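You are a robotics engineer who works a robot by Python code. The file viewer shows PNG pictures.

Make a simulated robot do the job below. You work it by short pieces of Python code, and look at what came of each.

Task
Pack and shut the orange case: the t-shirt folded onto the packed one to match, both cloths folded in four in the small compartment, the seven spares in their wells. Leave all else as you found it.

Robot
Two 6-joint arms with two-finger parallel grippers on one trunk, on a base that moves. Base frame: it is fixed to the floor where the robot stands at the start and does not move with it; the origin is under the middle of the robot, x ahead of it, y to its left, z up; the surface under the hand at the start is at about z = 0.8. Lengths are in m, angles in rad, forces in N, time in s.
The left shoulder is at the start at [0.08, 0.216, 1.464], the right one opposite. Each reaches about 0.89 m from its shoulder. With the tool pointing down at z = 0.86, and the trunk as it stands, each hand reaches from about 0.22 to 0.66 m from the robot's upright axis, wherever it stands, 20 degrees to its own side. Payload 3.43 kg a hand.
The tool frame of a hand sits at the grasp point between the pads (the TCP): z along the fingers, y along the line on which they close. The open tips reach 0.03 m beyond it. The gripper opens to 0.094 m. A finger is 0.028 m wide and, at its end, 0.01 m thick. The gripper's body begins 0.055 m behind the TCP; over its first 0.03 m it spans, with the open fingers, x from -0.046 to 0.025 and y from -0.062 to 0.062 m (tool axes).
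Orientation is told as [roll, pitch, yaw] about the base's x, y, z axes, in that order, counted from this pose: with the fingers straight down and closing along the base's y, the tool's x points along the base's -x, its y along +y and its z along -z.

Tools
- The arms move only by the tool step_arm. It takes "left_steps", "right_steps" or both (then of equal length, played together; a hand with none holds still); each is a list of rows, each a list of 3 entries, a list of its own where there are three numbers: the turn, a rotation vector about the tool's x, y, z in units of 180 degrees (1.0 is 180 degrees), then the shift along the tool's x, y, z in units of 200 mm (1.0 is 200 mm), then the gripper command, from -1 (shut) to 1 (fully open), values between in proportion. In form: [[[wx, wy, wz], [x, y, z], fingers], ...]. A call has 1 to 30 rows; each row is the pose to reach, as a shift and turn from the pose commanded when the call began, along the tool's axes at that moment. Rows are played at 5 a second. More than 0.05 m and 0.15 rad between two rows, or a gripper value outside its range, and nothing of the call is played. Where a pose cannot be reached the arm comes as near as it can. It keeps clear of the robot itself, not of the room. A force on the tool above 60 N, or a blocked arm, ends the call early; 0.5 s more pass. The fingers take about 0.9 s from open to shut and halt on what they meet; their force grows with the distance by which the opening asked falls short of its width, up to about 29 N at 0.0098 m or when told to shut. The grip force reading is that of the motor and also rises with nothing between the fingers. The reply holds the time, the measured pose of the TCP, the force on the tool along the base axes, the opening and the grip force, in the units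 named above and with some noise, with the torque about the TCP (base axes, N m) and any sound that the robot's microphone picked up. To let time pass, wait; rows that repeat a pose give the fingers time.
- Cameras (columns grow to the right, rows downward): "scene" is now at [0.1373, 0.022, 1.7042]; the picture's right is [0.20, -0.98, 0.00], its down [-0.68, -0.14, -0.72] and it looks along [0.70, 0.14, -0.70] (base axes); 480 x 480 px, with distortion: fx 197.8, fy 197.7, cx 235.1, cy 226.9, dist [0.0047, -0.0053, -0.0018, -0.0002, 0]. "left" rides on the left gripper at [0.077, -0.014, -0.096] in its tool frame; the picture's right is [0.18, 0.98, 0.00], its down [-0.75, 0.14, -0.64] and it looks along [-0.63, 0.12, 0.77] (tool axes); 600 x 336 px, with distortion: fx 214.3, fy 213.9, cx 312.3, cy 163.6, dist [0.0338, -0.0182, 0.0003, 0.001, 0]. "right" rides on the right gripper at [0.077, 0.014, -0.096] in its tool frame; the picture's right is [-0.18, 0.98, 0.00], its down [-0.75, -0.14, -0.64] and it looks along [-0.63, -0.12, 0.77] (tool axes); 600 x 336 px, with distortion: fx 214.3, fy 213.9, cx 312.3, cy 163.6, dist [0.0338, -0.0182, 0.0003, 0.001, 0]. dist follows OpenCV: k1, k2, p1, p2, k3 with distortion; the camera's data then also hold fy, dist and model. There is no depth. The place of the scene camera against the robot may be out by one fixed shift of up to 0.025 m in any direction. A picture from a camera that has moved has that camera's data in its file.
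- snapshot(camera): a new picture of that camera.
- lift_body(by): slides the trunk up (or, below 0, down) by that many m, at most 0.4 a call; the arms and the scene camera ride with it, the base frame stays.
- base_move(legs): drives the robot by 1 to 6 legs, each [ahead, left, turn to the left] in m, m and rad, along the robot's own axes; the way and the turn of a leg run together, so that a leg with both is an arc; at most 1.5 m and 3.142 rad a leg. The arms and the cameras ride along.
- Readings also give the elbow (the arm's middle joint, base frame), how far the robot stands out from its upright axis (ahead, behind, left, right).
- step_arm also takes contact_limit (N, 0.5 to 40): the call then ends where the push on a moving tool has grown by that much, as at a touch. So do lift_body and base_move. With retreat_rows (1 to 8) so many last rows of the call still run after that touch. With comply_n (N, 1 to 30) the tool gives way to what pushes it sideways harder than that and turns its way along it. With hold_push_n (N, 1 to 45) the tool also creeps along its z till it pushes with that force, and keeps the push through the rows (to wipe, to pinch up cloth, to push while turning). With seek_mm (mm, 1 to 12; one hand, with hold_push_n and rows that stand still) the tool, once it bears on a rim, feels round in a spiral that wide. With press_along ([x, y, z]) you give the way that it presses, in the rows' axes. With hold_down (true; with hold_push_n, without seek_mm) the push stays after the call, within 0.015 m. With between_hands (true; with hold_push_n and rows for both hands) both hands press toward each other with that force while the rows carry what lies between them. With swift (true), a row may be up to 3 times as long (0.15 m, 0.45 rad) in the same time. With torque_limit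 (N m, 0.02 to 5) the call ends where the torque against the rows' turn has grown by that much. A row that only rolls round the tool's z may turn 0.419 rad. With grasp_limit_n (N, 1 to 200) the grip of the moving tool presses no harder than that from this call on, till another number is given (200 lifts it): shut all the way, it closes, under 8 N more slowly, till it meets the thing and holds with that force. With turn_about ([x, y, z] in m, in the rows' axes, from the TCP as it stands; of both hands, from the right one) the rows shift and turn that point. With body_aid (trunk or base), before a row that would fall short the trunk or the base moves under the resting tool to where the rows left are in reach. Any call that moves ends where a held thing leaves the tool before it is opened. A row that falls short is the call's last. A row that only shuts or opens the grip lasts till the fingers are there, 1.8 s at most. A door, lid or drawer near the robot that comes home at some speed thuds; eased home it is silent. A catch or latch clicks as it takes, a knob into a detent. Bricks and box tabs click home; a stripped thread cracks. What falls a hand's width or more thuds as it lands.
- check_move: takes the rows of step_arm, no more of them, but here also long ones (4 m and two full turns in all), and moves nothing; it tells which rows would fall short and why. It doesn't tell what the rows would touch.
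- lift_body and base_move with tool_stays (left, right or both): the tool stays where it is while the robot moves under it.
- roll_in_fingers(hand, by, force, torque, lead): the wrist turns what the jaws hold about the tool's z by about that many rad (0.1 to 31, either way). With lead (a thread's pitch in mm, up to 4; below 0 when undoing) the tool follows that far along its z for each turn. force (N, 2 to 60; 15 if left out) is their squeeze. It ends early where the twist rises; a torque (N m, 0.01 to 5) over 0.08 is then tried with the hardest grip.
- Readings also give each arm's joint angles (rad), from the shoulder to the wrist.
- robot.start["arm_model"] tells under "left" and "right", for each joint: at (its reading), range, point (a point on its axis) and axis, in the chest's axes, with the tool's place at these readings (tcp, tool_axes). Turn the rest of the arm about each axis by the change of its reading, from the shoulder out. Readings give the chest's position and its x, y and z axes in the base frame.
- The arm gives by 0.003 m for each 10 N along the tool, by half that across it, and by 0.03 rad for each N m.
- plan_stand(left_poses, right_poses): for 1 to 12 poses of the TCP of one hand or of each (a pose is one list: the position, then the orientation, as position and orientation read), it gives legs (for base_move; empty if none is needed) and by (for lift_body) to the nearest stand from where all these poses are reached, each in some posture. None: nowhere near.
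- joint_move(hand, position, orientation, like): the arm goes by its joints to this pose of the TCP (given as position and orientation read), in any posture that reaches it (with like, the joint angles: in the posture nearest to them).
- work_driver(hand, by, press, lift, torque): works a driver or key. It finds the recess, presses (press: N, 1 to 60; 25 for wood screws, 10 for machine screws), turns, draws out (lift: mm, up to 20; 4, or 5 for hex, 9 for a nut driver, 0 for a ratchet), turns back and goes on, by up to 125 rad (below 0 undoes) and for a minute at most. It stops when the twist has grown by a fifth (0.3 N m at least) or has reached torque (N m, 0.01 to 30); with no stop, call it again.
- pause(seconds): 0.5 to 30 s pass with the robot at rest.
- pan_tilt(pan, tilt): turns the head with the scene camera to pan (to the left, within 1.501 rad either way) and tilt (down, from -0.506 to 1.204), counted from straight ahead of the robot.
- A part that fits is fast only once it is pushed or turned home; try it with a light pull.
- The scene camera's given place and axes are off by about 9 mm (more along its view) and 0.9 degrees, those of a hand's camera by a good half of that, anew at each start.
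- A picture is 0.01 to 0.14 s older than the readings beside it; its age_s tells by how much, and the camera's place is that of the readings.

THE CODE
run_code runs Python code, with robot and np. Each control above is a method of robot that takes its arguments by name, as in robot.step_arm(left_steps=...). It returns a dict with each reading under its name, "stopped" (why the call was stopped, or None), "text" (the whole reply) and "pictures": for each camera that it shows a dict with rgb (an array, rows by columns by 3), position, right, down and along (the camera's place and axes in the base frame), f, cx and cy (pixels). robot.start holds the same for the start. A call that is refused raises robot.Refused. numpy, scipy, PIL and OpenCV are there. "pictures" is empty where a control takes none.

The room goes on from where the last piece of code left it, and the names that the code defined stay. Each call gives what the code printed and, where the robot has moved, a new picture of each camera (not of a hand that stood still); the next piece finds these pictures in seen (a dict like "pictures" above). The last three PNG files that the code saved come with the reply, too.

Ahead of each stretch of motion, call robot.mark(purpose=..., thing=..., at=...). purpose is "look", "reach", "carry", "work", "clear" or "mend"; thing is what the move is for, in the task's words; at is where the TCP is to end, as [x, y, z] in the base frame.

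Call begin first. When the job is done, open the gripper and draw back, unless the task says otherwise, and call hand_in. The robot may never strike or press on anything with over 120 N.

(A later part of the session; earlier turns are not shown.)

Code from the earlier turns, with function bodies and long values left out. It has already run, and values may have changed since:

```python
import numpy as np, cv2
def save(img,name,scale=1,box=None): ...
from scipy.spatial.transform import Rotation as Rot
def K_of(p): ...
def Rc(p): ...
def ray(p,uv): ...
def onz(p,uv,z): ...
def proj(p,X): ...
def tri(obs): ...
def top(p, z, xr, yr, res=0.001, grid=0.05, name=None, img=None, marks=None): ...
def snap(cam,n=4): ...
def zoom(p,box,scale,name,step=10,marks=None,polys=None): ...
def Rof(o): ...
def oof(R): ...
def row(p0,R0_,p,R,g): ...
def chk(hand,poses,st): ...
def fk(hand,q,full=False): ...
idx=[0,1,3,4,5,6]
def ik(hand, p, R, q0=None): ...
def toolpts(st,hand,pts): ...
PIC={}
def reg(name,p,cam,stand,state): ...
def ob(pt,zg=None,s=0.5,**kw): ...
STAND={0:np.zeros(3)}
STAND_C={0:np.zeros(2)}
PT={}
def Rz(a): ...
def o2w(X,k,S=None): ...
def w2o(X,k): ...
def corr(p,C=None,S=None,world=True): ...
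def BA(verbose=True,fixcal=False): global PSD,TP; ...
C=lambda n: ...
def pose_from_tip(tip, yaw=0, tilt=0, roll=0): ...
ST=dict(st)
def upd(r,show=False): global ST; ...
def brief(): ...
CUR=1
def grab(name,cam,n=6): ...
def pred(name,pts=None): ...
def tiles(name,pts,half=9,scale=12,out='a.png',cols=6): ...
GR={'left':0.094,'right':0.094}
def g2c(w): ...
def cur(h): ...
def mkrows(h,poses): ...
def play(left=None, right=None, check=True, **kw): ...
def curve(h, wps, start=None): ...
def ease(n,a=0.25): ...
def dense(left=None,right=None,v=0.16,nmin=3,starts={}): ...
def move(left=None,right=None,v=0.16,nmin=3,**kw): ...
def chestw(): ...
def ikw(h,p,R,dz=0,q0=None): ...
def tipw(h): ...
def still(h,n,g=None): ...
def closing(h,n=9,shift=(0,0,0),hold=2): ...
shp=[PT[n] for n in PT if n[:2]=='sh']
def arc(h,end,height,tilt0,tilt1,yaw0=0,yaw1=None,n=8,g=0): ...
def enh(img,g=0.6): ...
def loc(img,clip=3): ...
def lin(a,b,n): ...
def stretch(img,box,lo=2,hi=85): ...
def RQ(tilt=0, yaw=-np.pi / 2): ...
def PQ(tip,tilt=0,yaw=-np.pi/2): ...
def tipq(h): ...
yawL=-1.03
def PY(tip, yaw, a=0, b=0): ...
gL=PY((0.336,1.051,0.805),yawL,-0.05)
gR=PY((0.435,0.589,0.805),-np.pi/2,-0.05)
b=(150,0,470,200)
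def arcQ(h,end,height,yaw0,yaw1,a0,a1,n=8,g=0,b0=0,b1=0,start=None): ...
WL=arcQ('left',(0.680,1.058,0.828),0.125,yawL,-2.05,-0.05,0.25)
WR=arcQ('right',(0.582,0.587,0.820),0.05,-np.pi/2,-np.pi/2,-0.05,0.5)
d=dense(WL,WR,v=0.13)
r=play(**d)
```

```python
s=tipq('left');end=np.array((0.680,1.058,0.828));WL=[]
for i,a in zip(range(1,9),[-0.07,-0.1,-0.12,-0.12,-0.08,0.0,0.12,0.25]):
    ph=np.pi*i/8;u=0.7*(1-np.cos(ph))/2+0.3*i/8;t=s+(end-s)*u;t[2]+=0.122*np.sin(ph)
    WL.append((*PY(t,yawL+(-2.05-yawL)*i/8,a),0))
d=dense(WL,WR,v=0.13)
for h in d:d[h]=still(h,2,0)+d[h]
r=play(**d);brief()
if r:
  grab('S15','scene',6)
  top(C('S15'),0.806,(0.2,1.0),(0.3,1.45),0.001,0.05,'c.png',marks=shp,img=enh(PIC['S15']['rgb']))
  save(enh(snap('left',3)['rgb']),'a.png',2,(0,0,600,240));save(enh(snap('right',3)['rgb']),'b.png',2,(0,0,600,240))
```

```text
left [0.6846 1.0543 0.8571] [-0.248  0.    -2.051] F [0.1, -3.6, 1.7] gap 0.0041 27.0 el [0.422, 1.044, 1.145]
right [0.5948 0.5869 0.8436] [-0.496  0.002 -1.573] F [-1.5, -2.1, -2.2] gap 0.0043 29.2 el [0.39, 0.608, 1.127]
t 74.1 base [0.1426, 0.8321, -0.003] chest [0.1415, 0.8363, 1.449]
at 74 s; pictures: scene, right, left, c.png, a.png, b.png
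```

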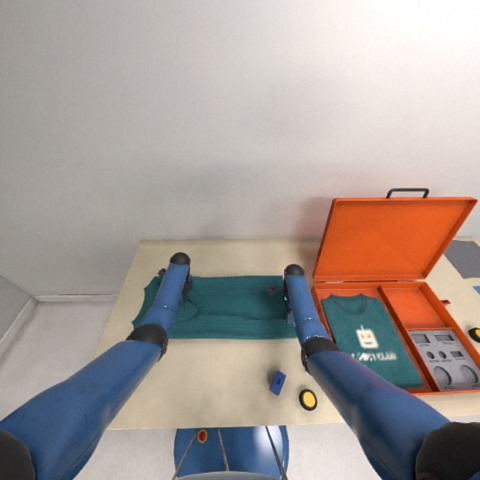

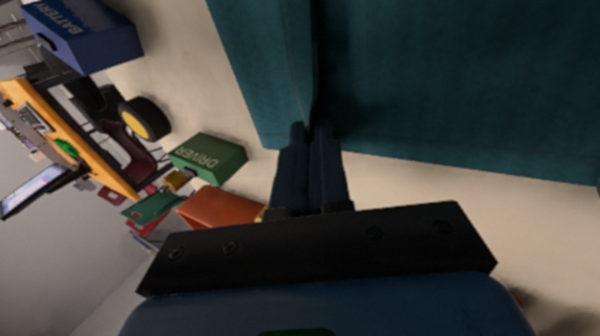

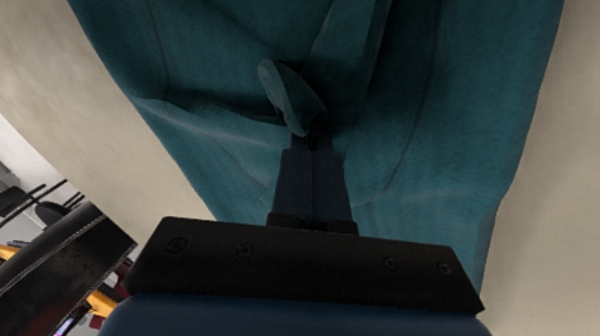

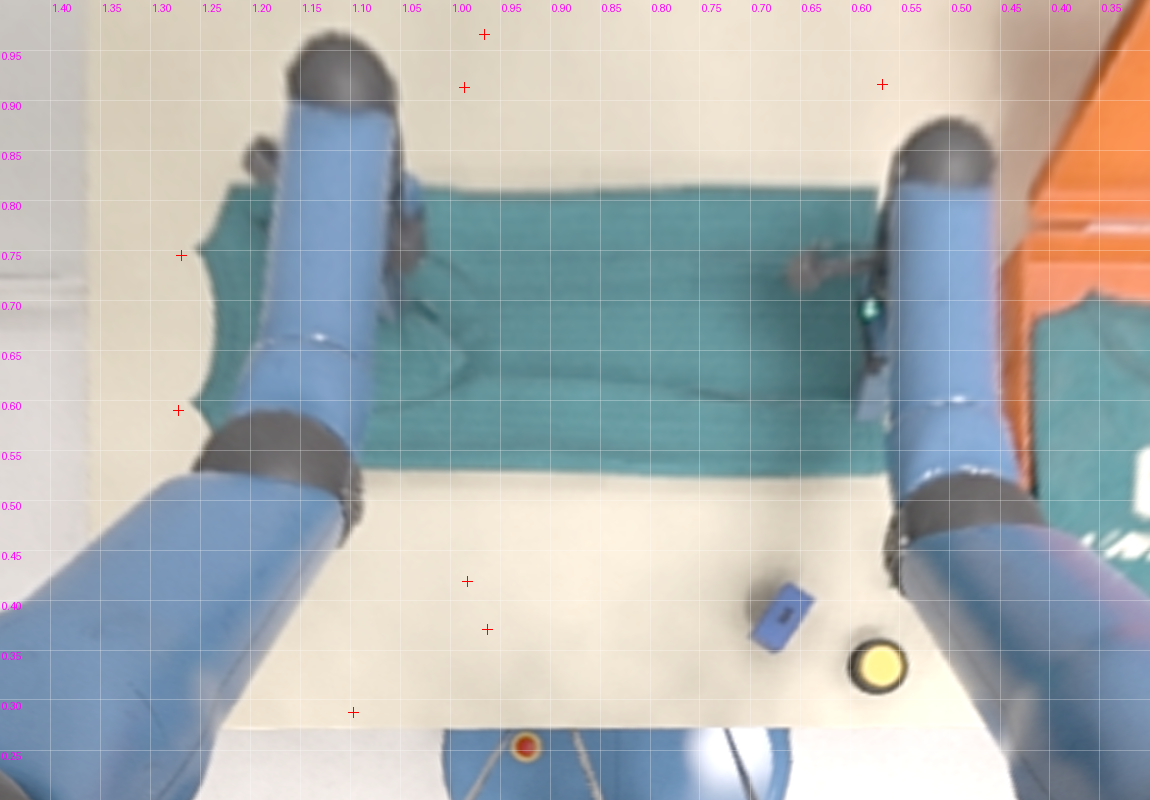

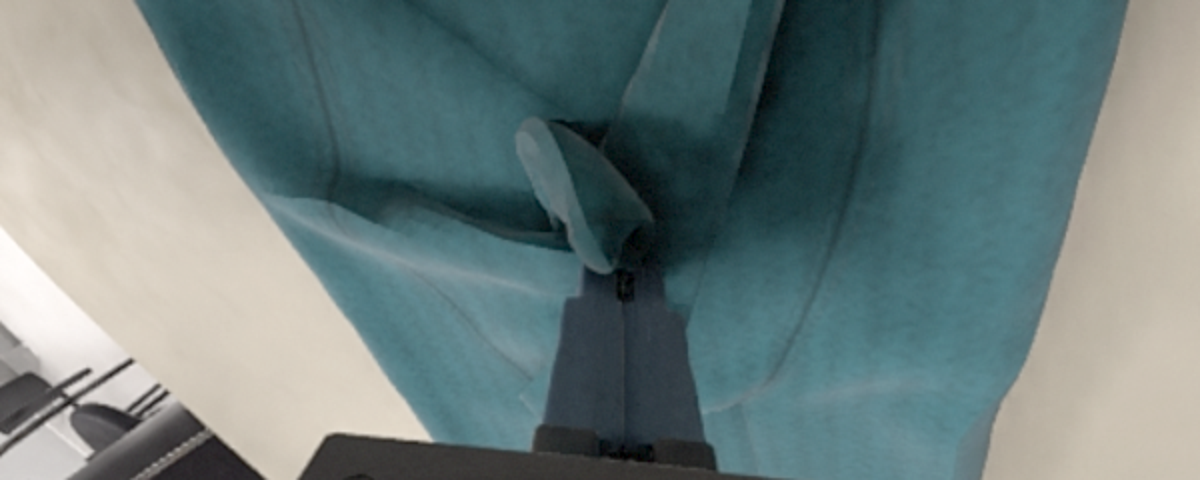

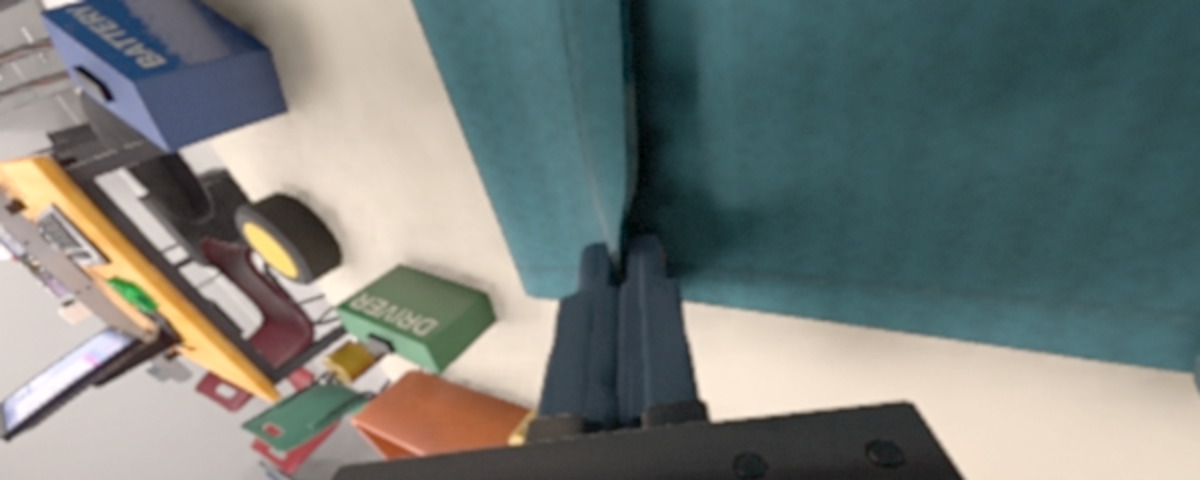

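```python
grab('L15','left',6)
top(C('L15'),0.806,(0.45,0.87),(0.85,1.32),0.0005,0.05,'a.png',img=enh(PIC['L15']['rgb']))
b=(120,290,200,345);zoom(enh(PIC['S15']['rgb']),b,12,'b.png')
```

```text
at 74 s; pictures: a.png, b.png
```

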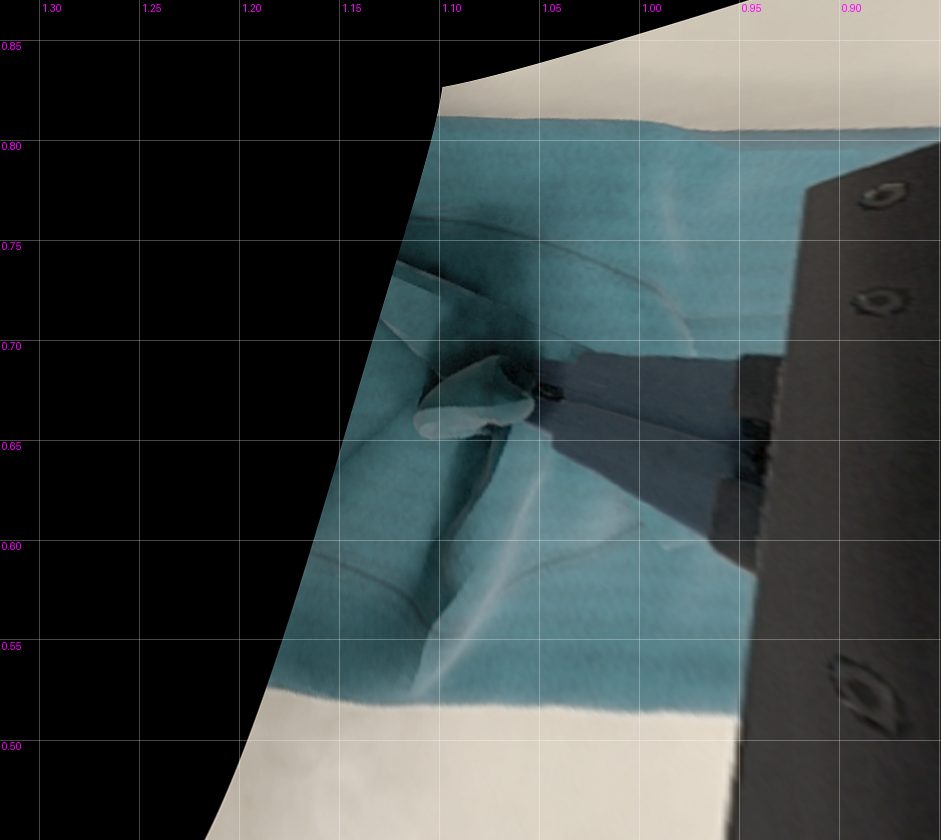

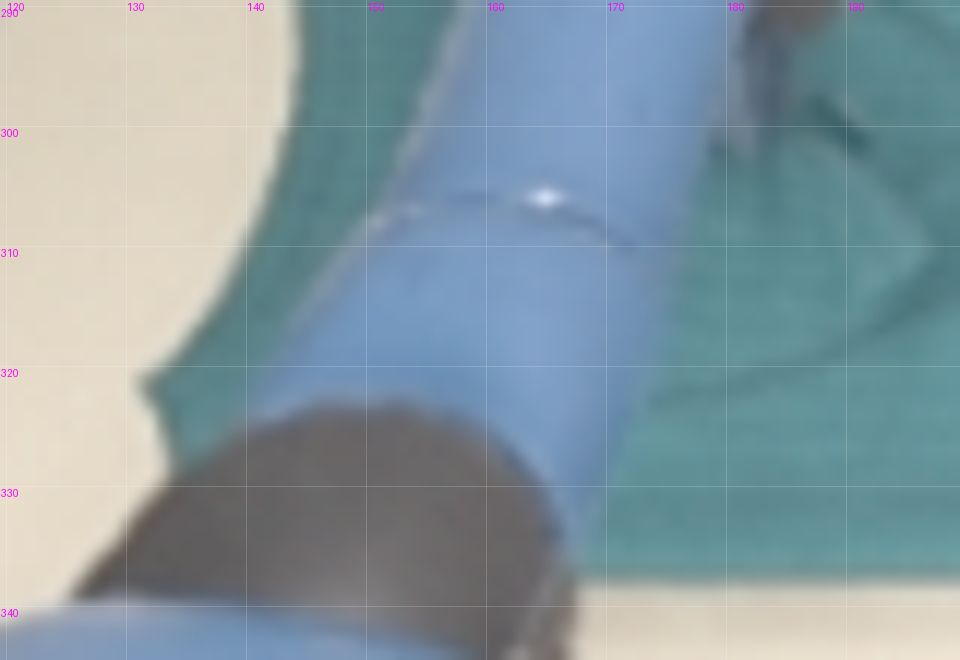

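```python
d=dense([(*PY((0.692,1.066,0.826),-2.05,0.22),0)],[(*PY((0.594,0.587,0.814),-np.pi/2,0.5),0)],v=0.05,nmin=2)
d['left']+=[(*PY((0.692,1.066,0.826),-2.05,0.2),0.02)]*2+[(*PY(t,-2.05,a),0.02) for t,a in zip(lin((0.692,1.066,0.826),(0.735,1.05,0.828),4),(0.15,0.1,0.05,0))]
d['right']+=[(*PY((0.594,0.587,0.816),-np.pi/2,0.48),0.016)]*2+[(*PY(t,-np.pi/2,0.42),0.016) for t in lin((0.594,0.587,0.816),(0.64,0.587,0.817),4)]
e=dense([(*PY((0.735,1.05,0.865),-1.95,-0.05),0.03),(*PY((0.66,1.06,0.93),-1.3,-0.1),0.042)],
        [(*PY((0.645,0.587,0.855),-1.5,0.3),0.03),(*PY((0.56,0.60,0.93),-0.9,0.0),0.042)],v=0.2,starts={h:d[h][-1] for h in d})
for h in d:d[h]+=e[h]
robot.mark(purpose="clear",thing="t-shirt, near flap",at=[float(a) for a in w2o(d['left'][-1][0],CUR)])
r=play(**d);brief()
if r:
  grab('S16','scene',8);grab('L16','left',4);grab('R16','right',4)
  top(C('S16'),0.808,(0.4,0.95),(0.45,1.4),0.0008,0.05,'c.png',img=enh(PIC['S16']['rgb']))
  save(enh(PIC['L16']['rgb']),'a.png',2,(0,0,600,240));save(enh(PIC['R16']['rgb']),'b.png',2,(0,0,600,240))
```

```text
left [0.6525 1.0584 0.9601] [ 0.098  0.002 -1.299] F [0.2, -1.3, 0.7] gap 0.042 0.1 el [0.32, 1.052, 1.098]
right [0.5569 0.5997 0.9609] [-0.005  0.    -0.897] F [0.3, -1.8, -2.8] gap 0.0414 0.3 el [0.249, 0.619, 1.086]
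t 77.9 base [0.1426, 0.8321, -0.003] chest [0.1413, 0.8363, 1.449]
at 78 s; pictures: scene, right, left, c.png, a.png, b.png
```

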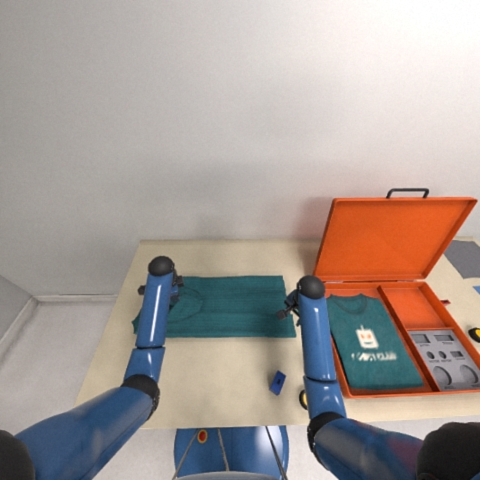

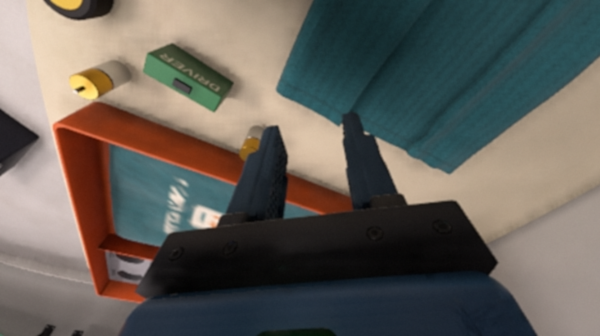

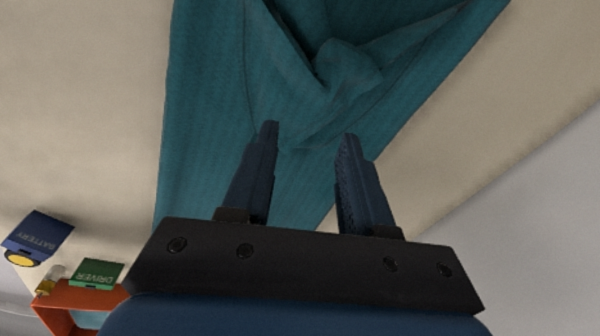

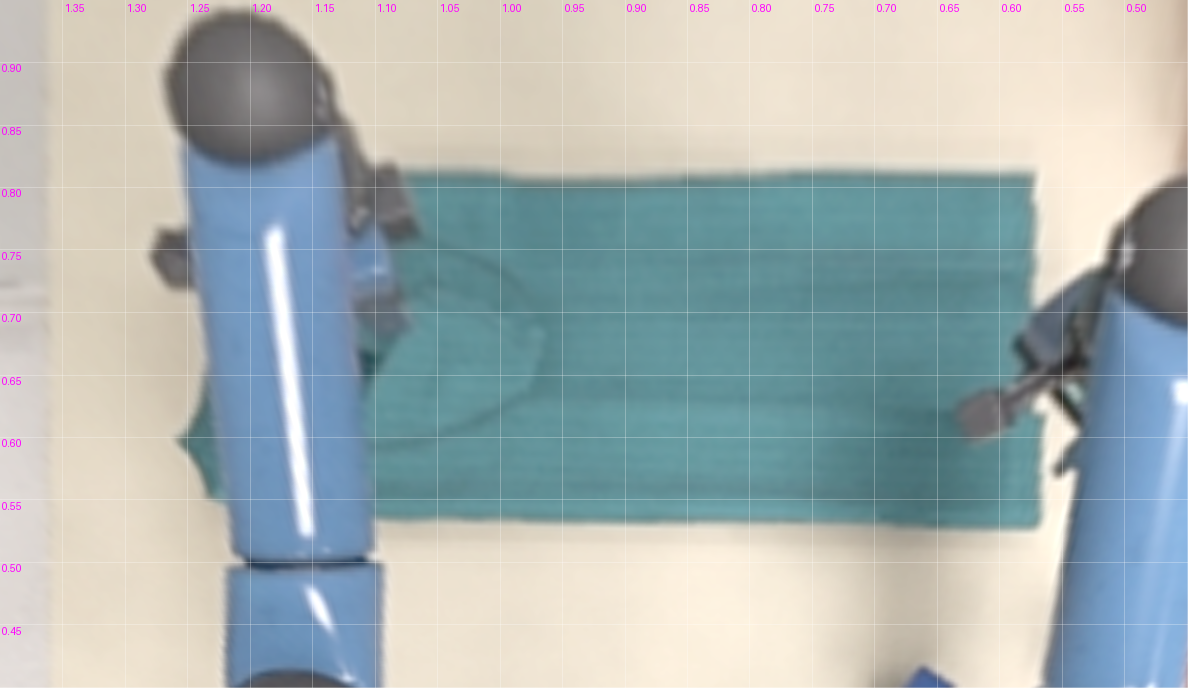

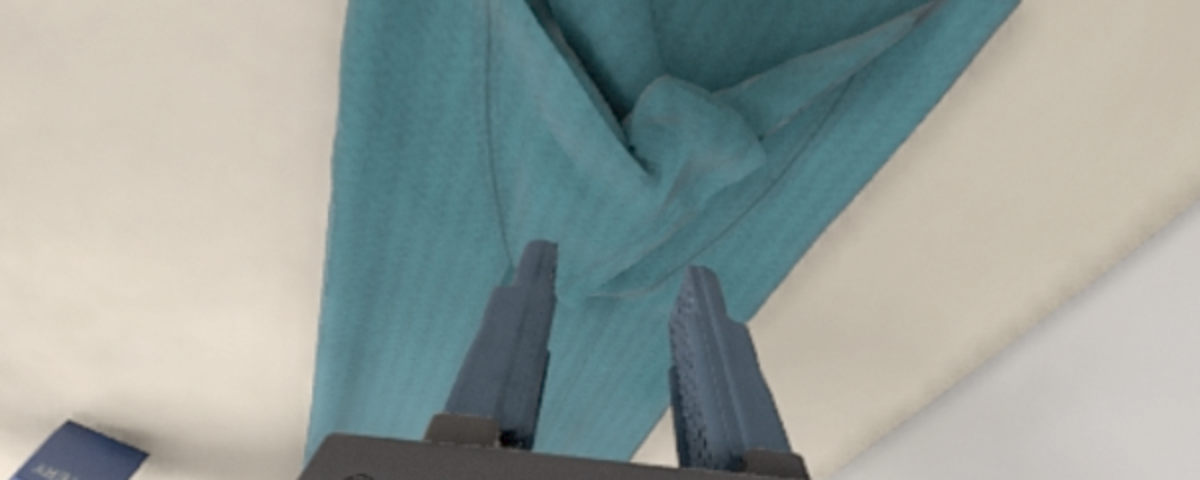

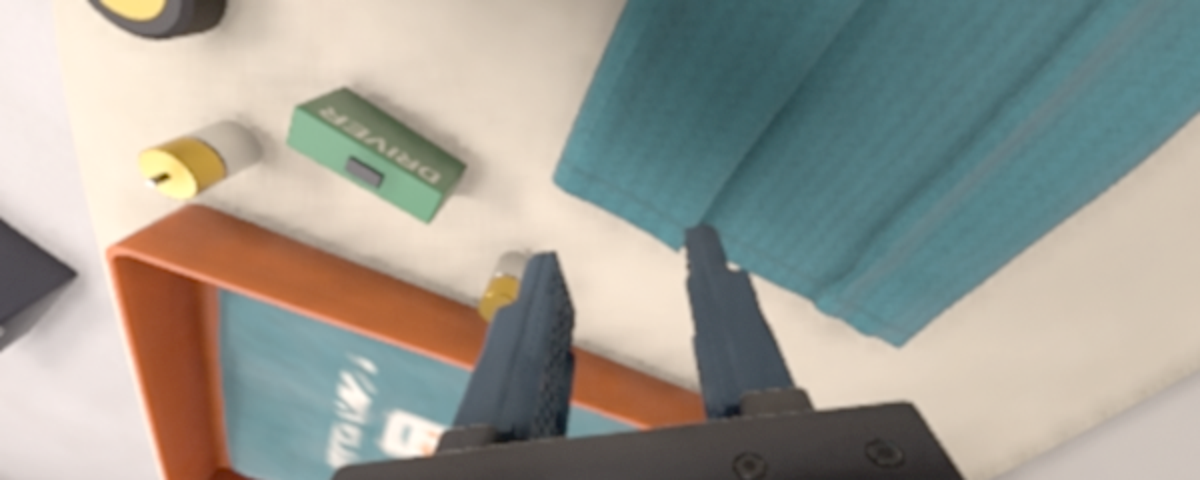

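```python
print('dark thing',tri([(C('R11'),(37,143)),(C('R16'),(37.5,137))]),onz(C('R16'),(37.5,137),0.0),onz(C('R16'),(37.5,137),0.4))
def emu(base,cz,poses):
    # poses: {'left':[(p,R)..]} in world, robot at base=(x,y,heading), chest height cz -> equivalent poses for the robot as it stands
    c,Rb=chestw();Rh=Rz(base[2]);ch=np.array([base[0],base[1],cz]);out={}
    for h,l in poses.items(): out[h]=[(c+Rb@Rh.T@(p-ch),Rb@Rh.T@R,GR[h]) for p,R in l]
    return out
def emuchk(base,cz,poses):
    o=emu(base,cz,poses)
    return robot.check_move(**{h+'_steps':mkrows(h,l) for h,l in o.items()})['text']
def emuik(base,cz,h,p,R,q0=None):
    Rh=Rz(base[2]);ch=np.array([base[0],base[1],cz]);q,e=ik(h,Rh.T@(p-ch),Rh.T@R,q0);pts=fk(h,q,True)[2]
    return q,e,[Rh@a+ch for a in pts]
def segd(a,b,c,d):
    s=np.linspace(0,1,25)[:,None];A=a+(b-a)*s;B=c+(d-c)*s;return np.linalg.norm(A[:,None]-B[None],axis=2).min()
def both(base,cz,L,R_):
    ql,el,pl=emuik(base,cz,'left',*L);qr,er,pr=emuik(base,cz,'right',*R_)
    sl=[(pl[1],pl[3]),(pl[3],pl[5]),(pl[5],L[0])];sr=[(pr[1],pr[3]),(pr[3],pr[5]),(pr[5],R_[0])]
    d=min(segd(*a,*b) for a in sl for b in sr)
    return 'eL %.3f eR %.3f sep %.3f qL %s qR %s elz %.2f %.2f'%(el,er,d,np.round(ql[idx],2),np.round(qr[idx],2),pl[3][2],pr[3][2])
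for th in(-0.6,-0.8,-1.0):
  for cz in(1.38,):
    b0=(0.11,0.83,th);b1=(0.11,1.24,th);print(th,cz)
    for b,y,z,a,bl,br in[(b0,0.58,0.803,0,0.15,0.3),(b0,0.70,1.02,0,0.45,0.55),(b1,1.11,1.02,0,0.45,0.55),(b1,1.205,0.82,0.3,0.1,0.4)]:
        print('  ',both(b,cz,PY((0.788,y,z),0,a,-bl),PY((0.555,y,z),0,a,-br)))
print(PY((0,0,0),0,0.3,-0.3)[1])
```

```text
dark thing (array([-0.4723, -0.5621,  0.0933]), [array([-0.8,  0.1]), array([ 0.8, -0.1])]) [-0.5731 -0.6842  0.    ] [-0.1591 -0.172   0.4   ]
-0.6 1.38
   eL 0.003 eR 0.000 sep 0.204 qL [-0.1   0.94  0.22 -0.11 -1.04  0.75] qR [-0.54  0.21  1.46  0.02 -1.37 -0.06] elz 1.20 1.03
   eL 0.000 eR 0.000 sep 0.108 qL [ 0.    0.45  1.76 -0.25 -1.83  0.48] qR [-0.84  0.25  2.04 -0.13 -1.75  0.18] elz 1.07 1.04
   eL 0.000 eR 0.000 sep 0.108 qL [ 0.    0.45  1.76 -0.25 -1.83  0.48] qR [-0.84  0.25  2.04 -0.13 -1.75  0.18] elz 1.07 1.04
   eL 0.000 eR 0.000 sep 0.071 qL [ 0.39  0.35  1.32  0.27 -1.5   0.23] qR [-1.15  0.36  1.24 -0.46 -1.41  0.52] elz 1.05 1.05
-0.8 1.38
   eL 0.000 eR 0.000 sep 0.175 qL [ 0.13  0.62  0.85 -0.1  -1.35  0.69] qR [-0.71  0.35  1.27  0.03 -1.31 -0.09] elz 1.11 1.05
   eL 0.000 eR 0.000 sep 0.097 qL [ 0.25  0.36  1.92 -0.24 -1.88  0.43] qR [-0.98  0.34  1.9  -0.1  -1.7   0.14] elz 1.05 1.05
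   eL 0.000 eR 0.000 sep 0.097 qL [ 0.25  0.36  1.92 -0.24 -1.88  0.43] qR [-0.98  0.34  1.9  -0.1  -1.7   0.14] elz 1.05 1.05
   eL 0.000 eR 0.000 sep 0.046 qL [ 0.67  0.26  1.44  0.28 -1.56  0.16] qR [-1.28  0.46  1.09 -0.45 -1.33  0.48] elz 1.04 1.07
-1.0 1.38
   eL 0.000 eR 0.000 sep 0.159 qL [ 0.38  0.47  1.1  -0.09 -1.45  0.63] qR [-0.87  0.49  1.05  0.04 -1.24 -0.14] elz 1.07 1.08
   eL 0.000 eR 0.000 sep 0.082 qL [ 0.53  0.28  2.04 -0.21 -1.91  0.36] qR [-1.12  0.43  1.77 -0.06 -1.65  0.09] elz 1.04 1.07
   eL 0.000 eR 0.000 sep 0.082 qL [ 0.53  0.28  2.04 -0.21 -1.91  0.36] qR [-1.12  0.43  1.77 -0.06 -1.65  0.09] elz 1.04 1.07
   eL 0.000 eR 0.000 sep 0.018 qL [ 0.96  0.21  1.51  0.29 -1.6   0.08] qR [-1.41  0.56  0.93 -0.44 -1.24  0.44] elz 1.03 1.09
[[-0.9553  0.      0.2955]
 [-0.0873  0.9553 -0.2823]
 [-0.2823 -0.2955 -0.9127]]
at 78 s; pictures: none, as the robot has not moved
```

```python
import itertools
def metric(base,cz,L,R_):
    ql,el,pl=emuik(base,cz,'left',*L);qr,er,pr=emuik(base,cz,'right',*R_)
    sl=[(pl[1],pl[3]),(pl[3],pl[5]),(pl[5],L[0])];sr=[(pr[1],pr[3]),(pr[3],pr[5]),(pr[5],R_[0])]
    d=min(segd(*a,*b) for a in sl for b in sr)
    return max(el,er),d,min(ql[3],qr[3]),max(abs(ql[5]),abs(qr[5]))
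for th,cz in itertools.product((-0.5,-0.7,-0.9),(1.33,1.38)):
    out=[]
    for name,z,a,bl,br in[('pinch',0.803,0,0.15,0.3),('apex',1.02,0,0.5,0.65),('land',0.82,0.2,0.15,0.5)]:
        ok=[]
        for dy in np.arange(0.08,0.34,0.03):
            e,d,q4,q6=metric((0.11,dy,th),cz,PY((0.788,0,z),0,a,-bl),PY((0.555,0,z),0,a,-br))
            if e<1e-3 and q4>0.4 and q6<1.98 and d>0.105: ok.append('%.2f:%.3f'%(dy,d))
        out.append((name,ok))
    print(th,cz);[print('    ',*o) for o in out]
```

```text
-0.5 1.33
     pinch ['0.08:0.117', '0.11:0.130', '0.14:0.142', '0.17:0.154', '0.20:0.165', '0.23:0.179']
     apex ['0.14:0.108', '0.17:0.118', '0.20:0.127', '0.23:0.136', '0.26:0.146', '0.29:0.155', '0.32:0.164']
     land ['0.08:0.119', '0.11:0.134', '0.14:0.149', '0.17:0.163', '0.20:0.176', '0.23:0.190', '0.26:0.204', '0.29:0.221']
-0.5 1.38
     pinch ['0.08:0.125', '0.11:0.139', '0.14:0.152', '0.17:0.167', '0.20:0.185']
     apex ['0.11:0.107', '0.14:0.117', '0.17:0.127', '0.20:0.136', '0.23:0.145', '0.26:0.154', '0.29:0.163', '0.32:0.172']
     land ['0.08:0.126', '0.11:0.142', '0.14:0.158', '0.17:0.174', '0.20:0.190', '0.23:0.206', '0.26:0.228']
-0.7 1.33
     pinch ['0.11:0.118', '0.14:0.131', '0.17:0.143', '0.20:0.154', '0.23:0.165', '0.26:0.176', '0.29:0.187']
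     apex ['0.17:0.108', '0.20:0.117', '0.23:0.127', '0.26:0.136', '0.29:0.145', '0.32:0.153']
     land ['0.11:0.120', '0.14:0.136', '0.17:0.151', '0.20:0.165', '0.23:0.178', '0.26:0.190', '0.29:0.203', '0.32:0.215']
-0.7 1.38
     pinch ['0.08:0.109', '0.11:0.124', '0.14:0.137', '0.17:0.150', '0.20:0.162', '0.23:0.175', '0.26:0.189']
     apex ['0.14:0.107', '0.17:0.117', '0.20:0.127', '0.23:0.136', '0.26:0.145', '0.29:0.153', '0.32:0.162']
     land ['0.08:0.106', '0.11:0.124', '0.14:0.141', '0.17:0.157', '0.20:0.172', '0.23:0.186', '0.26:0.200', '0.29:0.215', '0.32:0.232']
-0.9 1.33
     pinch ['0.14:0.116', '0.17:0.129', '0.20:0.141', '0.23:0.153', '0.26:0.164', '0.29:0.174', '0.32:0.184']
     apex ['0.20:0.106', '0.23:0.115', '0.26:0.125', '0.29:0.134', '0.32:0.142']
     land ['0.14:0.117', '0.17:0.134', '0.20:0.149', '0.23:0.163', '0.26:0.177', '0.29:0.189', '0.32:0.201']
-0.9 1.38
     pinch ['0.11:0.106', '0.14:0.121', '0.17:0.134', '0.20:0.147', '0.23:0.159', '0.26:0.171', '0.29:0.182', '0.32:0.195']
     apex ['0.17:0.106', '0.20:0.115', '0.23:0.125', '0.26:0.134', '0.29:0.143', '0.32:0.151']
     land ['0.14:0.119', '0.17:0.137', '0.20:0.153', '0.23:0.169', '0.26:0.183', '0.29:0.197', '0.32:0.210']
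at 78 s; pictures: none, as the robot has not moved
```

```python
def basew():
    b=ST['robot x, y, heading'];p=o2w([b[0],b[1],0],CUR);return np.array([p[0],p[1],b[2]+STAND[CUR][2]])
def leg(a,b):
    D=Rz(-a[2])@np.r_[np.array(b[:2])-a[:2],0];th=b[2]-a[2]
    k=1 if abs(th)<1e-6 else (th/2)/np.sin(th/2);v=k*Rz(-th/2)@D
    return [float(v[0]),float(v[1]),float(th)]
def drive(*targets,**kw):
    global CUR
    a=basew();L=[]
    for t in targets: L.append(leg(a,np.array(t,float)));a=np.array(t,float)
    r=upd(robot.base_move(legs=L,**kw))
    b=ST['robot x, y, heading'];k=max(STAND)+1
    w=o2w([b[0],b[1],0],CUR);STAND_C[k]=np.array(b[:2]);STAND[k]=np.array([w[0]-b[0],w[1]-b[1],STAND[CUR][2]]);CUR=k
    print('base now',basew(),'stand',k);return r
TH=-0.55;CZ=1.335
b0=(0.115,0.835,TH);b1=(0.115,1.295,TH)
print(emuchk(b0,CZ,{'left':[PY((0.788,0.58,0.84),0,0,-0.15),PY((0.788,0.58,0.803),0,0,-0.15),PY((0.788,0.665,0.988),0,0,-0.42)],'right':[PY((0.555,0.58,0.84),0,0,-0.3),PY((0.555,0.58,0.803),0,0,-0.3),PY((0.555,0.665,0.988),0,0,-0.62)]}))
print(both(b0,CZ,PY((0.788,0.58,0.803),0,0,-0.15),PY((0.555,0.58,0.803),0,0,-0.3)))
print(both(b0,CZ,PY((0.788,0.665,0.988),0,0,-0.42),PY((0.555,0.665,0.988),0,0,-0.62)))
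print(both(b1,CZ,PY((0.788,1.2,0.82),0,0.2,-0.15),PY((0.555,1.2,0.82),0,0.2,-0.5)))
print(emuchk(b1,CZ,{'left':[PY((0.788,1.125,0.988),0,0,-0.42),PY((0.788,1.2,0.82),0,0.2,-0.15)],'right':[PY((0.555,1.125,0.988),0,0,-0.62),PY((0.555,1.2,0.82),0,0.2,-0.5)]}))
```

```text
every row is in reach
eL 0.000 eR 0.000 sep 0.187 qL [-0.17  0.86  0.54 -0.1  -1.28  0.74] qR [-0.48  0.17  1.65  0.02 -1.52 -0.07] elz 1.13 0.98
eL 0.000 eR 0.000 sep 0.128 qL [-0.12  0.56  1.63 -0.27 -1.84  0.55] qR [-0.71  0.17  2.17 -0.09 -1.73  0.11] elz 1.05 0.98
eL 0.000 eR 0.000 sep 0.124 qL [ 0.15  0.41  1.38  0.12 -1.57  0.42] qR [-0.98  0.15  1.66 -0.37 -1.42  0.36] elz 1.02 0.98
every row is in reach
at 78 s; pictures: scene
```

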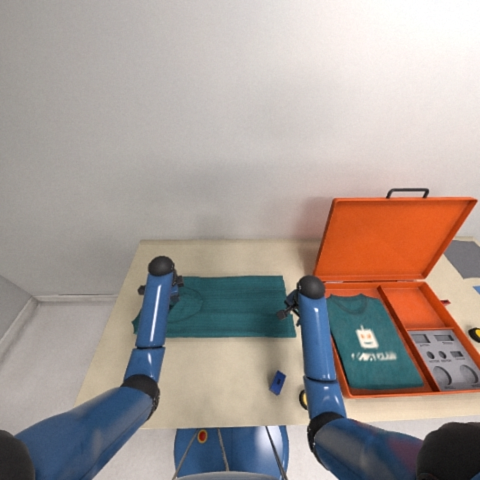

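```python
robot.mark(purpose="reach",thing="t-shirt, hem corners",at=[0.785,0.58,0.87])
r=drive(b0);brief()
upd(robot.pan_tilt(pan=0.35,tilt=0.8))
grab('S17','scene',6)
top(C('S17'),0.802,(0.2,1.15),(0.1,1.45),0.001,0.05,'c.png',img=enh(PIC['S17']['rgb']),marks=[PT[n] for n in PT])
tiles('S17',pred('S17',['tab fl','motL','motR','pk neck l','pk neck r','handle l','handle r','lid tl','lid tr','hinge l','rim fl','rim fr','tab nr','bl fl','gr nl','bl nl','bl nr','gr nr']))
```

```text
base now [ 0.1152  0.8381 -0.5437] stand 2
left [0.6643 0.7674 0.9594] [ 0.098  0.002 -1.834] F [-1.5, -2.3, 1.0] gap 0.042 0.2 el [0.374, 0.931, 1.098]
right [0.3475 0.4221 0.9606] [-0.003  0.    -1.433] F [-0.8, -1.4, -2.3] gap 0.0414 0.0 el [0.091, 0.596, 1.086]
t 79.9 base [0.1115, 0.8371, -0.542] chest [0.1115, 0.8379, 1.4489]
at 81 s; pictures: scene, right, left, c.png, t.png, a.png
```

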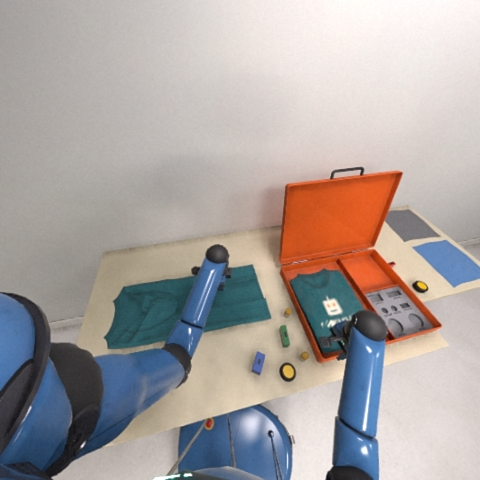

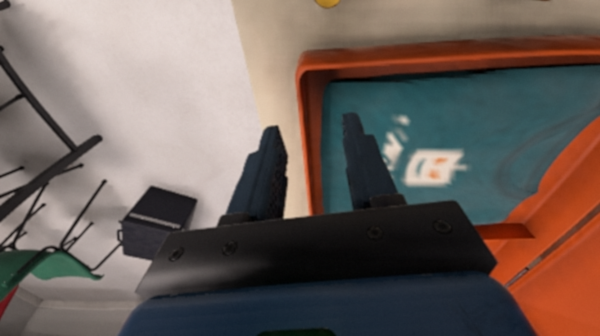

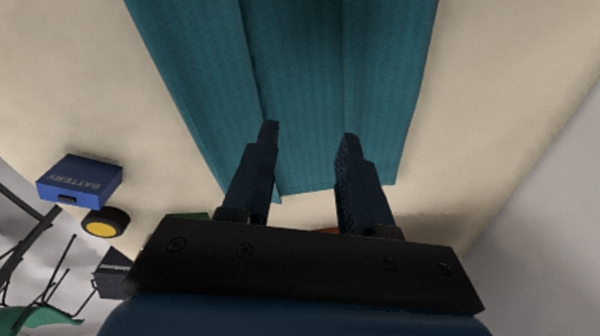

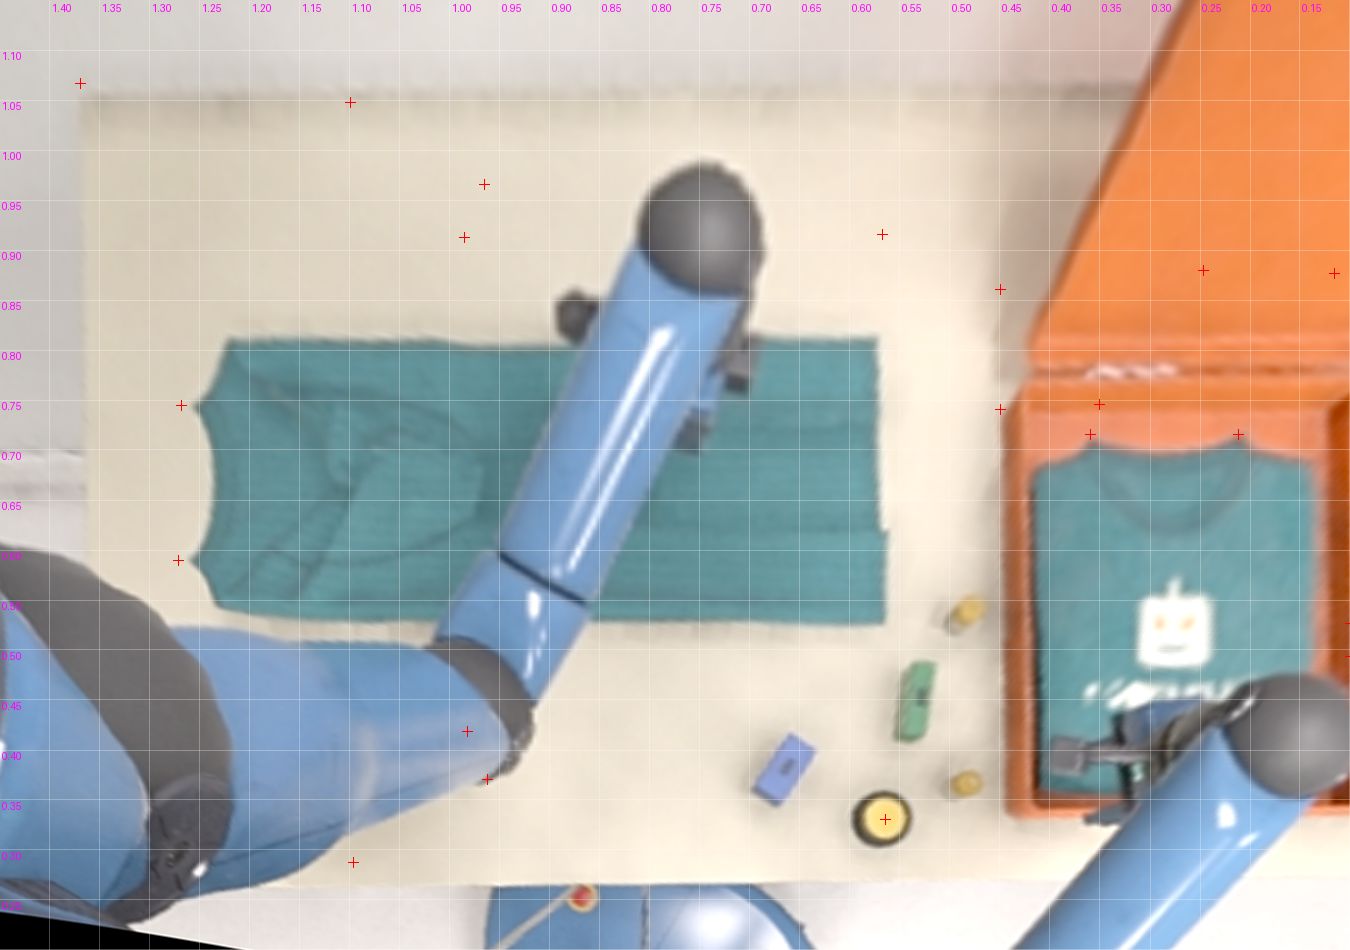

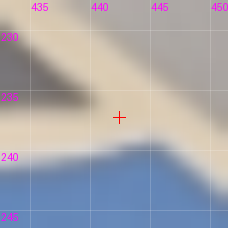

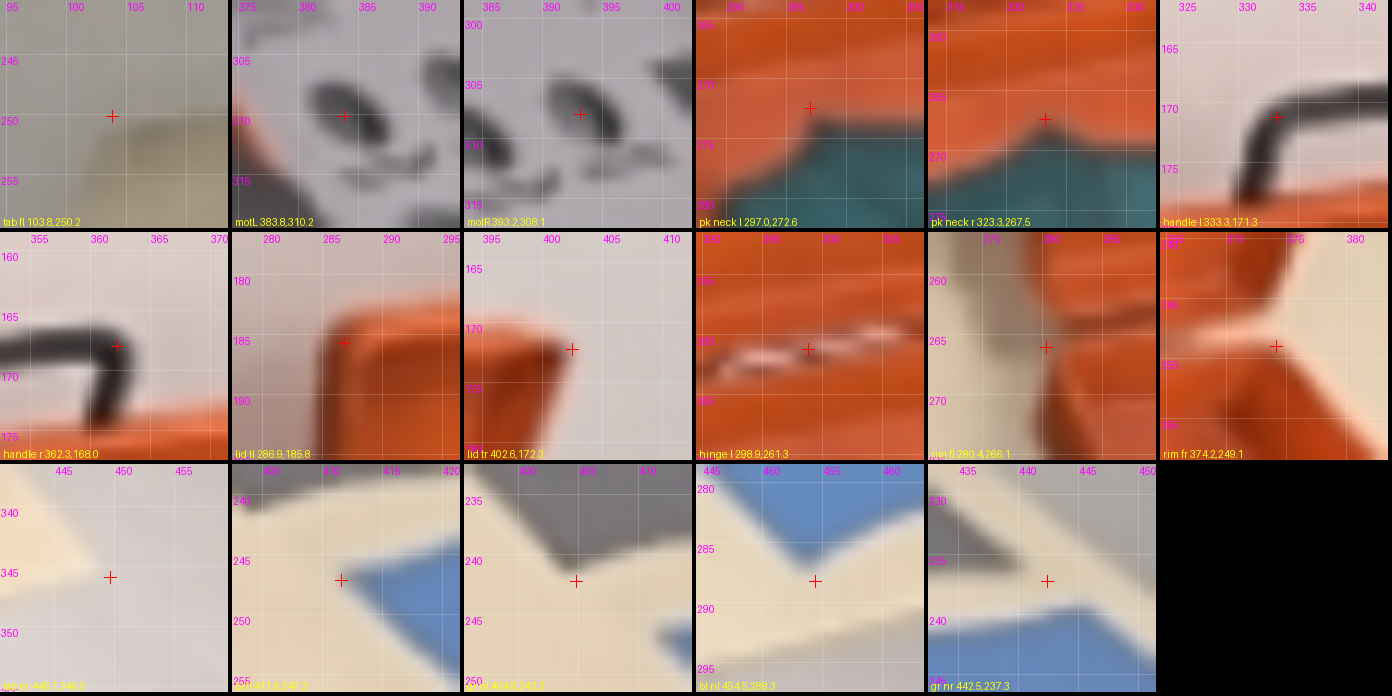

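```python
ob('tab fl',S17=(103.2,251.2),s=1.0);ob('motL',S17=(384.2,310.2));ob('motR',S17=(393.4,307.8));ob('pk neck l',S17=(297,273.2));ob('pk neck r',S17=(323.3,267.6))
ob('handle l',S17=(333,171.5),s=0.7);ob('handle r',S17=(362.2,168.2),s=0.7);ob('tab nr',S17=(449.2,345.6),s=0.7);ob('bl fl',S17=(411.2,246.8));ob('gr nl',S17=(403.8,241.5));ob('bl nl',S17=(453.8,287.5));ob('gr nr',S17=(441,236.5),s=0.8)
BA()
grab('R17','right',3);grab('L17','left',3)
print('floor box',onz(C('R17'),[(197,199),(152,186),(188,231)],0.0),onz(C('R17'),[(170,240),(122,222)],0.2))
print('hem corners',onz(C('L17'),[(395,184)],0.804),onz(C('S17'),[(253,265.3),(271.3,318)],0.806))
DZ=ST['chest position'][2]-CZ
hL=PY((0.786,0.583,0.845+DZ),0,0,-0.15);hR=PY((0.553,0.578,0.845+DZ),0,0,-0.3)
r=move(left=[(*hL,0.044)],right=[(*hR,0.044)],v=0.2)
if r:
    r=upd(robot.lift_body(by=-DZ));brief()
    grab('L18','left',4);grab('R18','right',4)
    top(C('L18'),0.804,(0.70,0.86),(0.48,0.70),0.0003,0.02,'a.png',img=enh(PIC['L18']['rgb']))
    top(C('R18'),0.804,(0.47,0.63),(0.48,0.70),0.0003,0.02,'b.png',img=enh(PIC['R18']['rgb']))
```

```text
L0 rms 0.20 []
R0 rms 0.15 []
S0 rms 0.21 []
S1 rms 0.14 []
S2 rms 0.21 []
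L2 rms 0.56 []
R4 rms 0.06 []
S17 rms 0.20 []
scene [ 0.002   0.0157  0.0024 -0.0005  0.003  -0.0049] +- [0.0018 0.0015 0.0014 0.0027 0.0035 0.0043]
left [ 0.0053  0.004  -0.0014  0.0013 -0.0057 -0.0018] +- [0.0024 0.002  0.0015 0.0004 0.0008 0.0015]
right [ 0.005   0.0038 -0.0027 -0.0018 -0.0005 -0.0014] +- [0.0028 0.0024 0.0016 0.0004 0.0008 0.0015]
shift [ 0.0127 -0.0073  0.01  ] +- [0.0025 0.0025 0.0062]
TP [ 0.0128  0.0003  0.029   0.023   0.0214 -0.0631  0.039 ] Z {'table': np.float64(0.8012434848625631), 'foam': np.float64(0.8195217765830441)} {'table': np.float64(0.0009546273640266035), 'foam': np.float64(0.0014985936717437278)}
{1: array([ 0.0035,  0.0011, -0.0016]), 2: array([ 0.0092,  0.005 , -0.0096])}
floor box [[-0.5624 -0.6682  0.    ]
 [-0.8189 -0.5179  0.    ]
 [-0.8001 -1.07    0.    ]] [[-0.7592 -0.8774  0.2   ]
 [-0.9726 -0.6458  0.2   ]]
hem corners [0.8186 0.5675 0.804 ] [[0.8048 0.5704 0.806 ]
 [0.5278 0.5656 0.806 ]]
left [0.7749 0.5842 0.8759] [-0.003 -0.145  0.007] F [0.9, -0.1, -0.9] gap 0.0449 0.1 el [0.505, 0.7941, 1.11]
right [0.5377 0.577  0.8749] [ 0.    -0.298  0.011] F [1.7, -0.2, 0.5] gap 0.0444 0.1 el [0.17, 0.603, 0.986]
t 87.0 base [0.1114, 0.837, -0.54] chest [0.1103, 0.8376, 1.3353]
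at 87 s; pictures: scene, right, left, a.png, b.png
```

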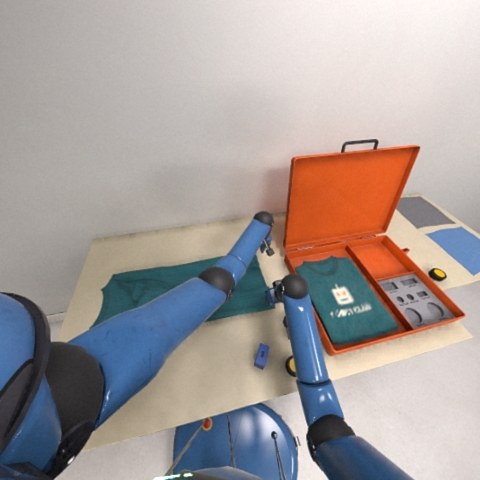

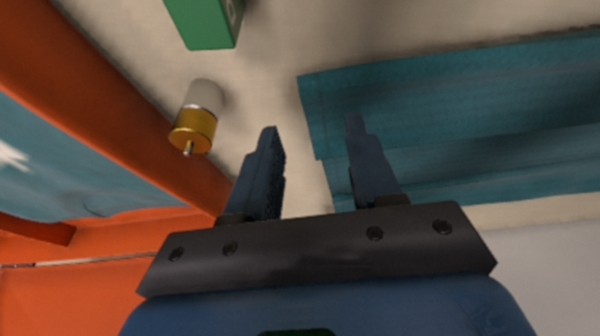

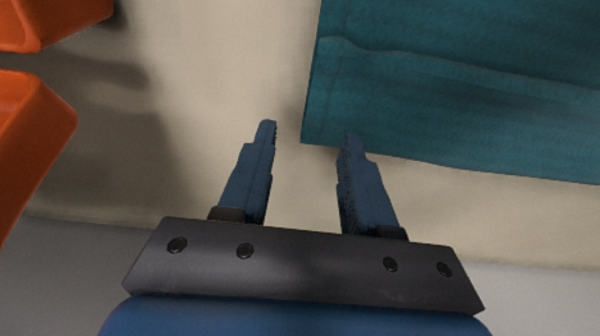

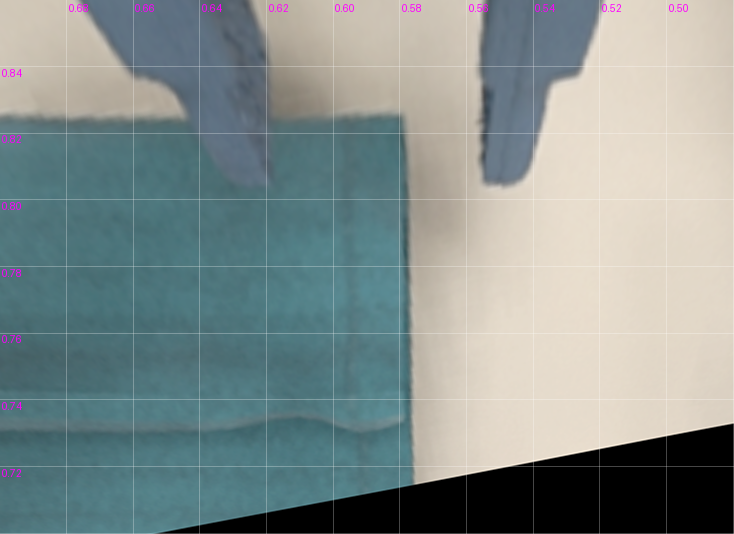

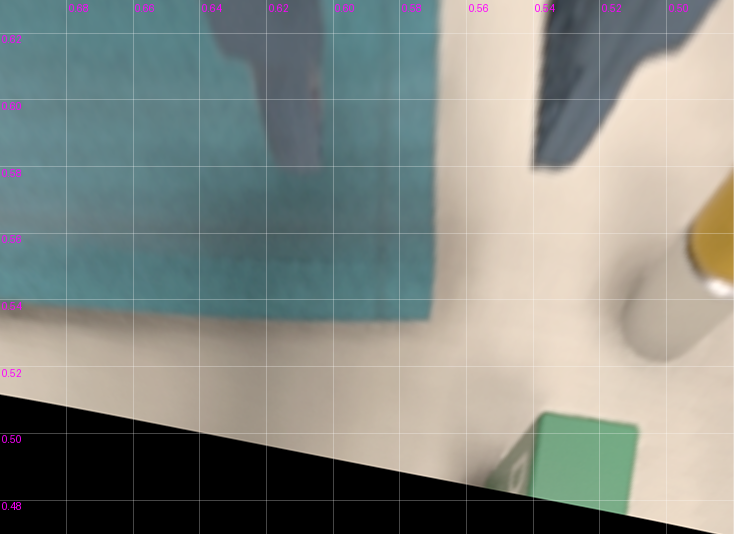

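```python
def zat(q,uv,xy):
    d=ray(q,uv)[0];o=np.array(q['position']);t=((np.array(xy)-o[:2])@d[:2])/(d[:2]@d[:2]);return o+t*d
print(zat(C('R18'),(186.5,155),(0.533,0.502)),zat(C('R18'),(190,141),(0.533,0.502)))
print(tri([(C('R18'),(186.5,155)),(C('L0'),(443,184))]))
zoom(PIC['R18'],(150,0,260,170),6,'a.png')
```

```text
[0.5334 0.5024 0.8636] [0.533  0.502  0.8529]
(array([0.5358, 0.4974, 0.8571]), [array([-2., -5.]), array([0. , 2.1])])
at 87 s; pictures: a.png
```

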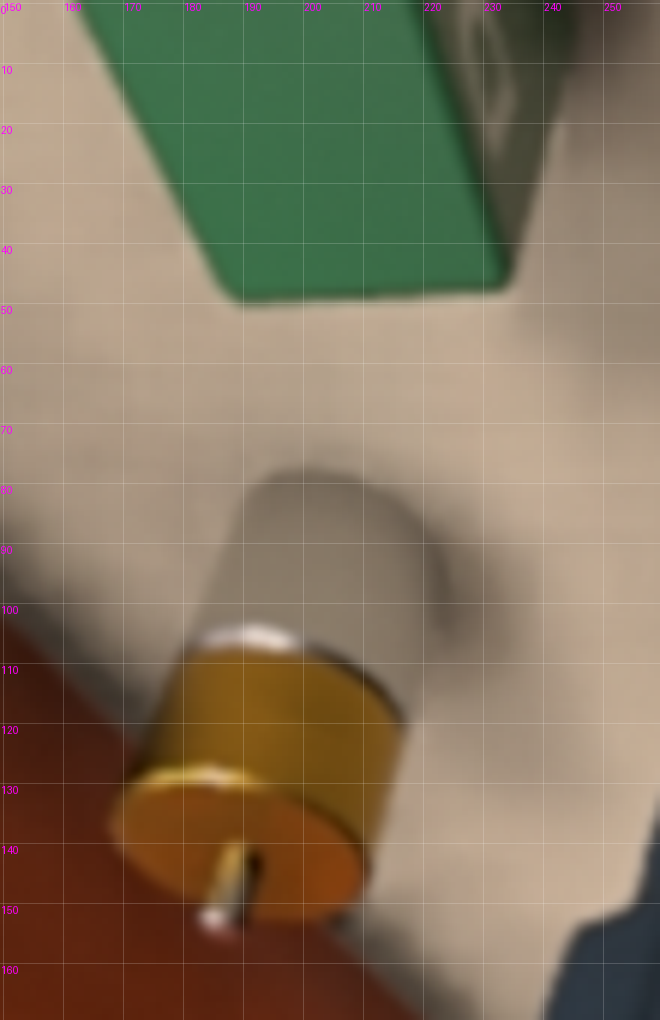

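```python
gL=PY((0.789,0.590,0.808),0,-0.08,-0.12);gR=PY((0.562,0.582,0.809),0,-0.08,-0.2)
r=move(left=[(*gL,0.044)],right=[(*gR,0.044)],v=0.07)
robot.mark(purpose="work",thing="t-shirt, pinch the hem corners",at=[float(a) for a in w2o(gL[0],CUR)])
r=play(left=still('left',4),right=still('right',4),hold_push_n=6.5);brief();print(tipq('left'),tipq('right'))
r=play(left=closing('left',8,shift=(0,0.018,0),hold=3),right=closing('right',8,shift=(0,0.018,0),hold=3),hold_push_n=6.5)
brief();print(tipq('left'),tipq('right'))
b=(150,0,470,200);save(enh(snap('left',3)['rgb']),'a.png',3,b);save(enh(snap('right',3)['rgb']),'b.png',3,b)
```

```text
left [0.777  0.591  0.8356] [ 0.084 -0.126  0.004] F [2.2, 0.4, 0.4] gap 0.0449 0.1 el [0.5391, 0.761, 1.187]
right [0.549  0.5793 0.8364] [ 0.077 -0.204 -0.011] F [0.1, -0.2, 2.4] gap 0.0442 0.1 el [0.192, 0.598, 0.993]
t 89.0 base [0.1114, 0.837, -0.54] chest [0.1104, 0.8376, 1.3348]
[0.7877 0.5922 0.8054] [0.562  0.5823 0.8066]
left [0.7781 0.6003 0.8343] [ 0.084 -0.12   0.002] F [0.2, -2.3, 5.7] gap 0.0157 1.8 el [0.548, 0.76, 1.205]
right [0.5492 0.5909 0.8361] [ 0.084 -0.204 -0.007] F [0.1, -1.3, 5.1] gap 0.0148 1.1 el [0.193, 0.601, 0.993]
t 90.6 base [0.1114, 0.837, -0.54] chest [0.1091, 0.8378, 1.3349]
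[0.7887 0.6014 0.8041] [0.5623 0.5942 0.8063]
at 91 s; pictures: scene, right, left, a.png, b.png
```

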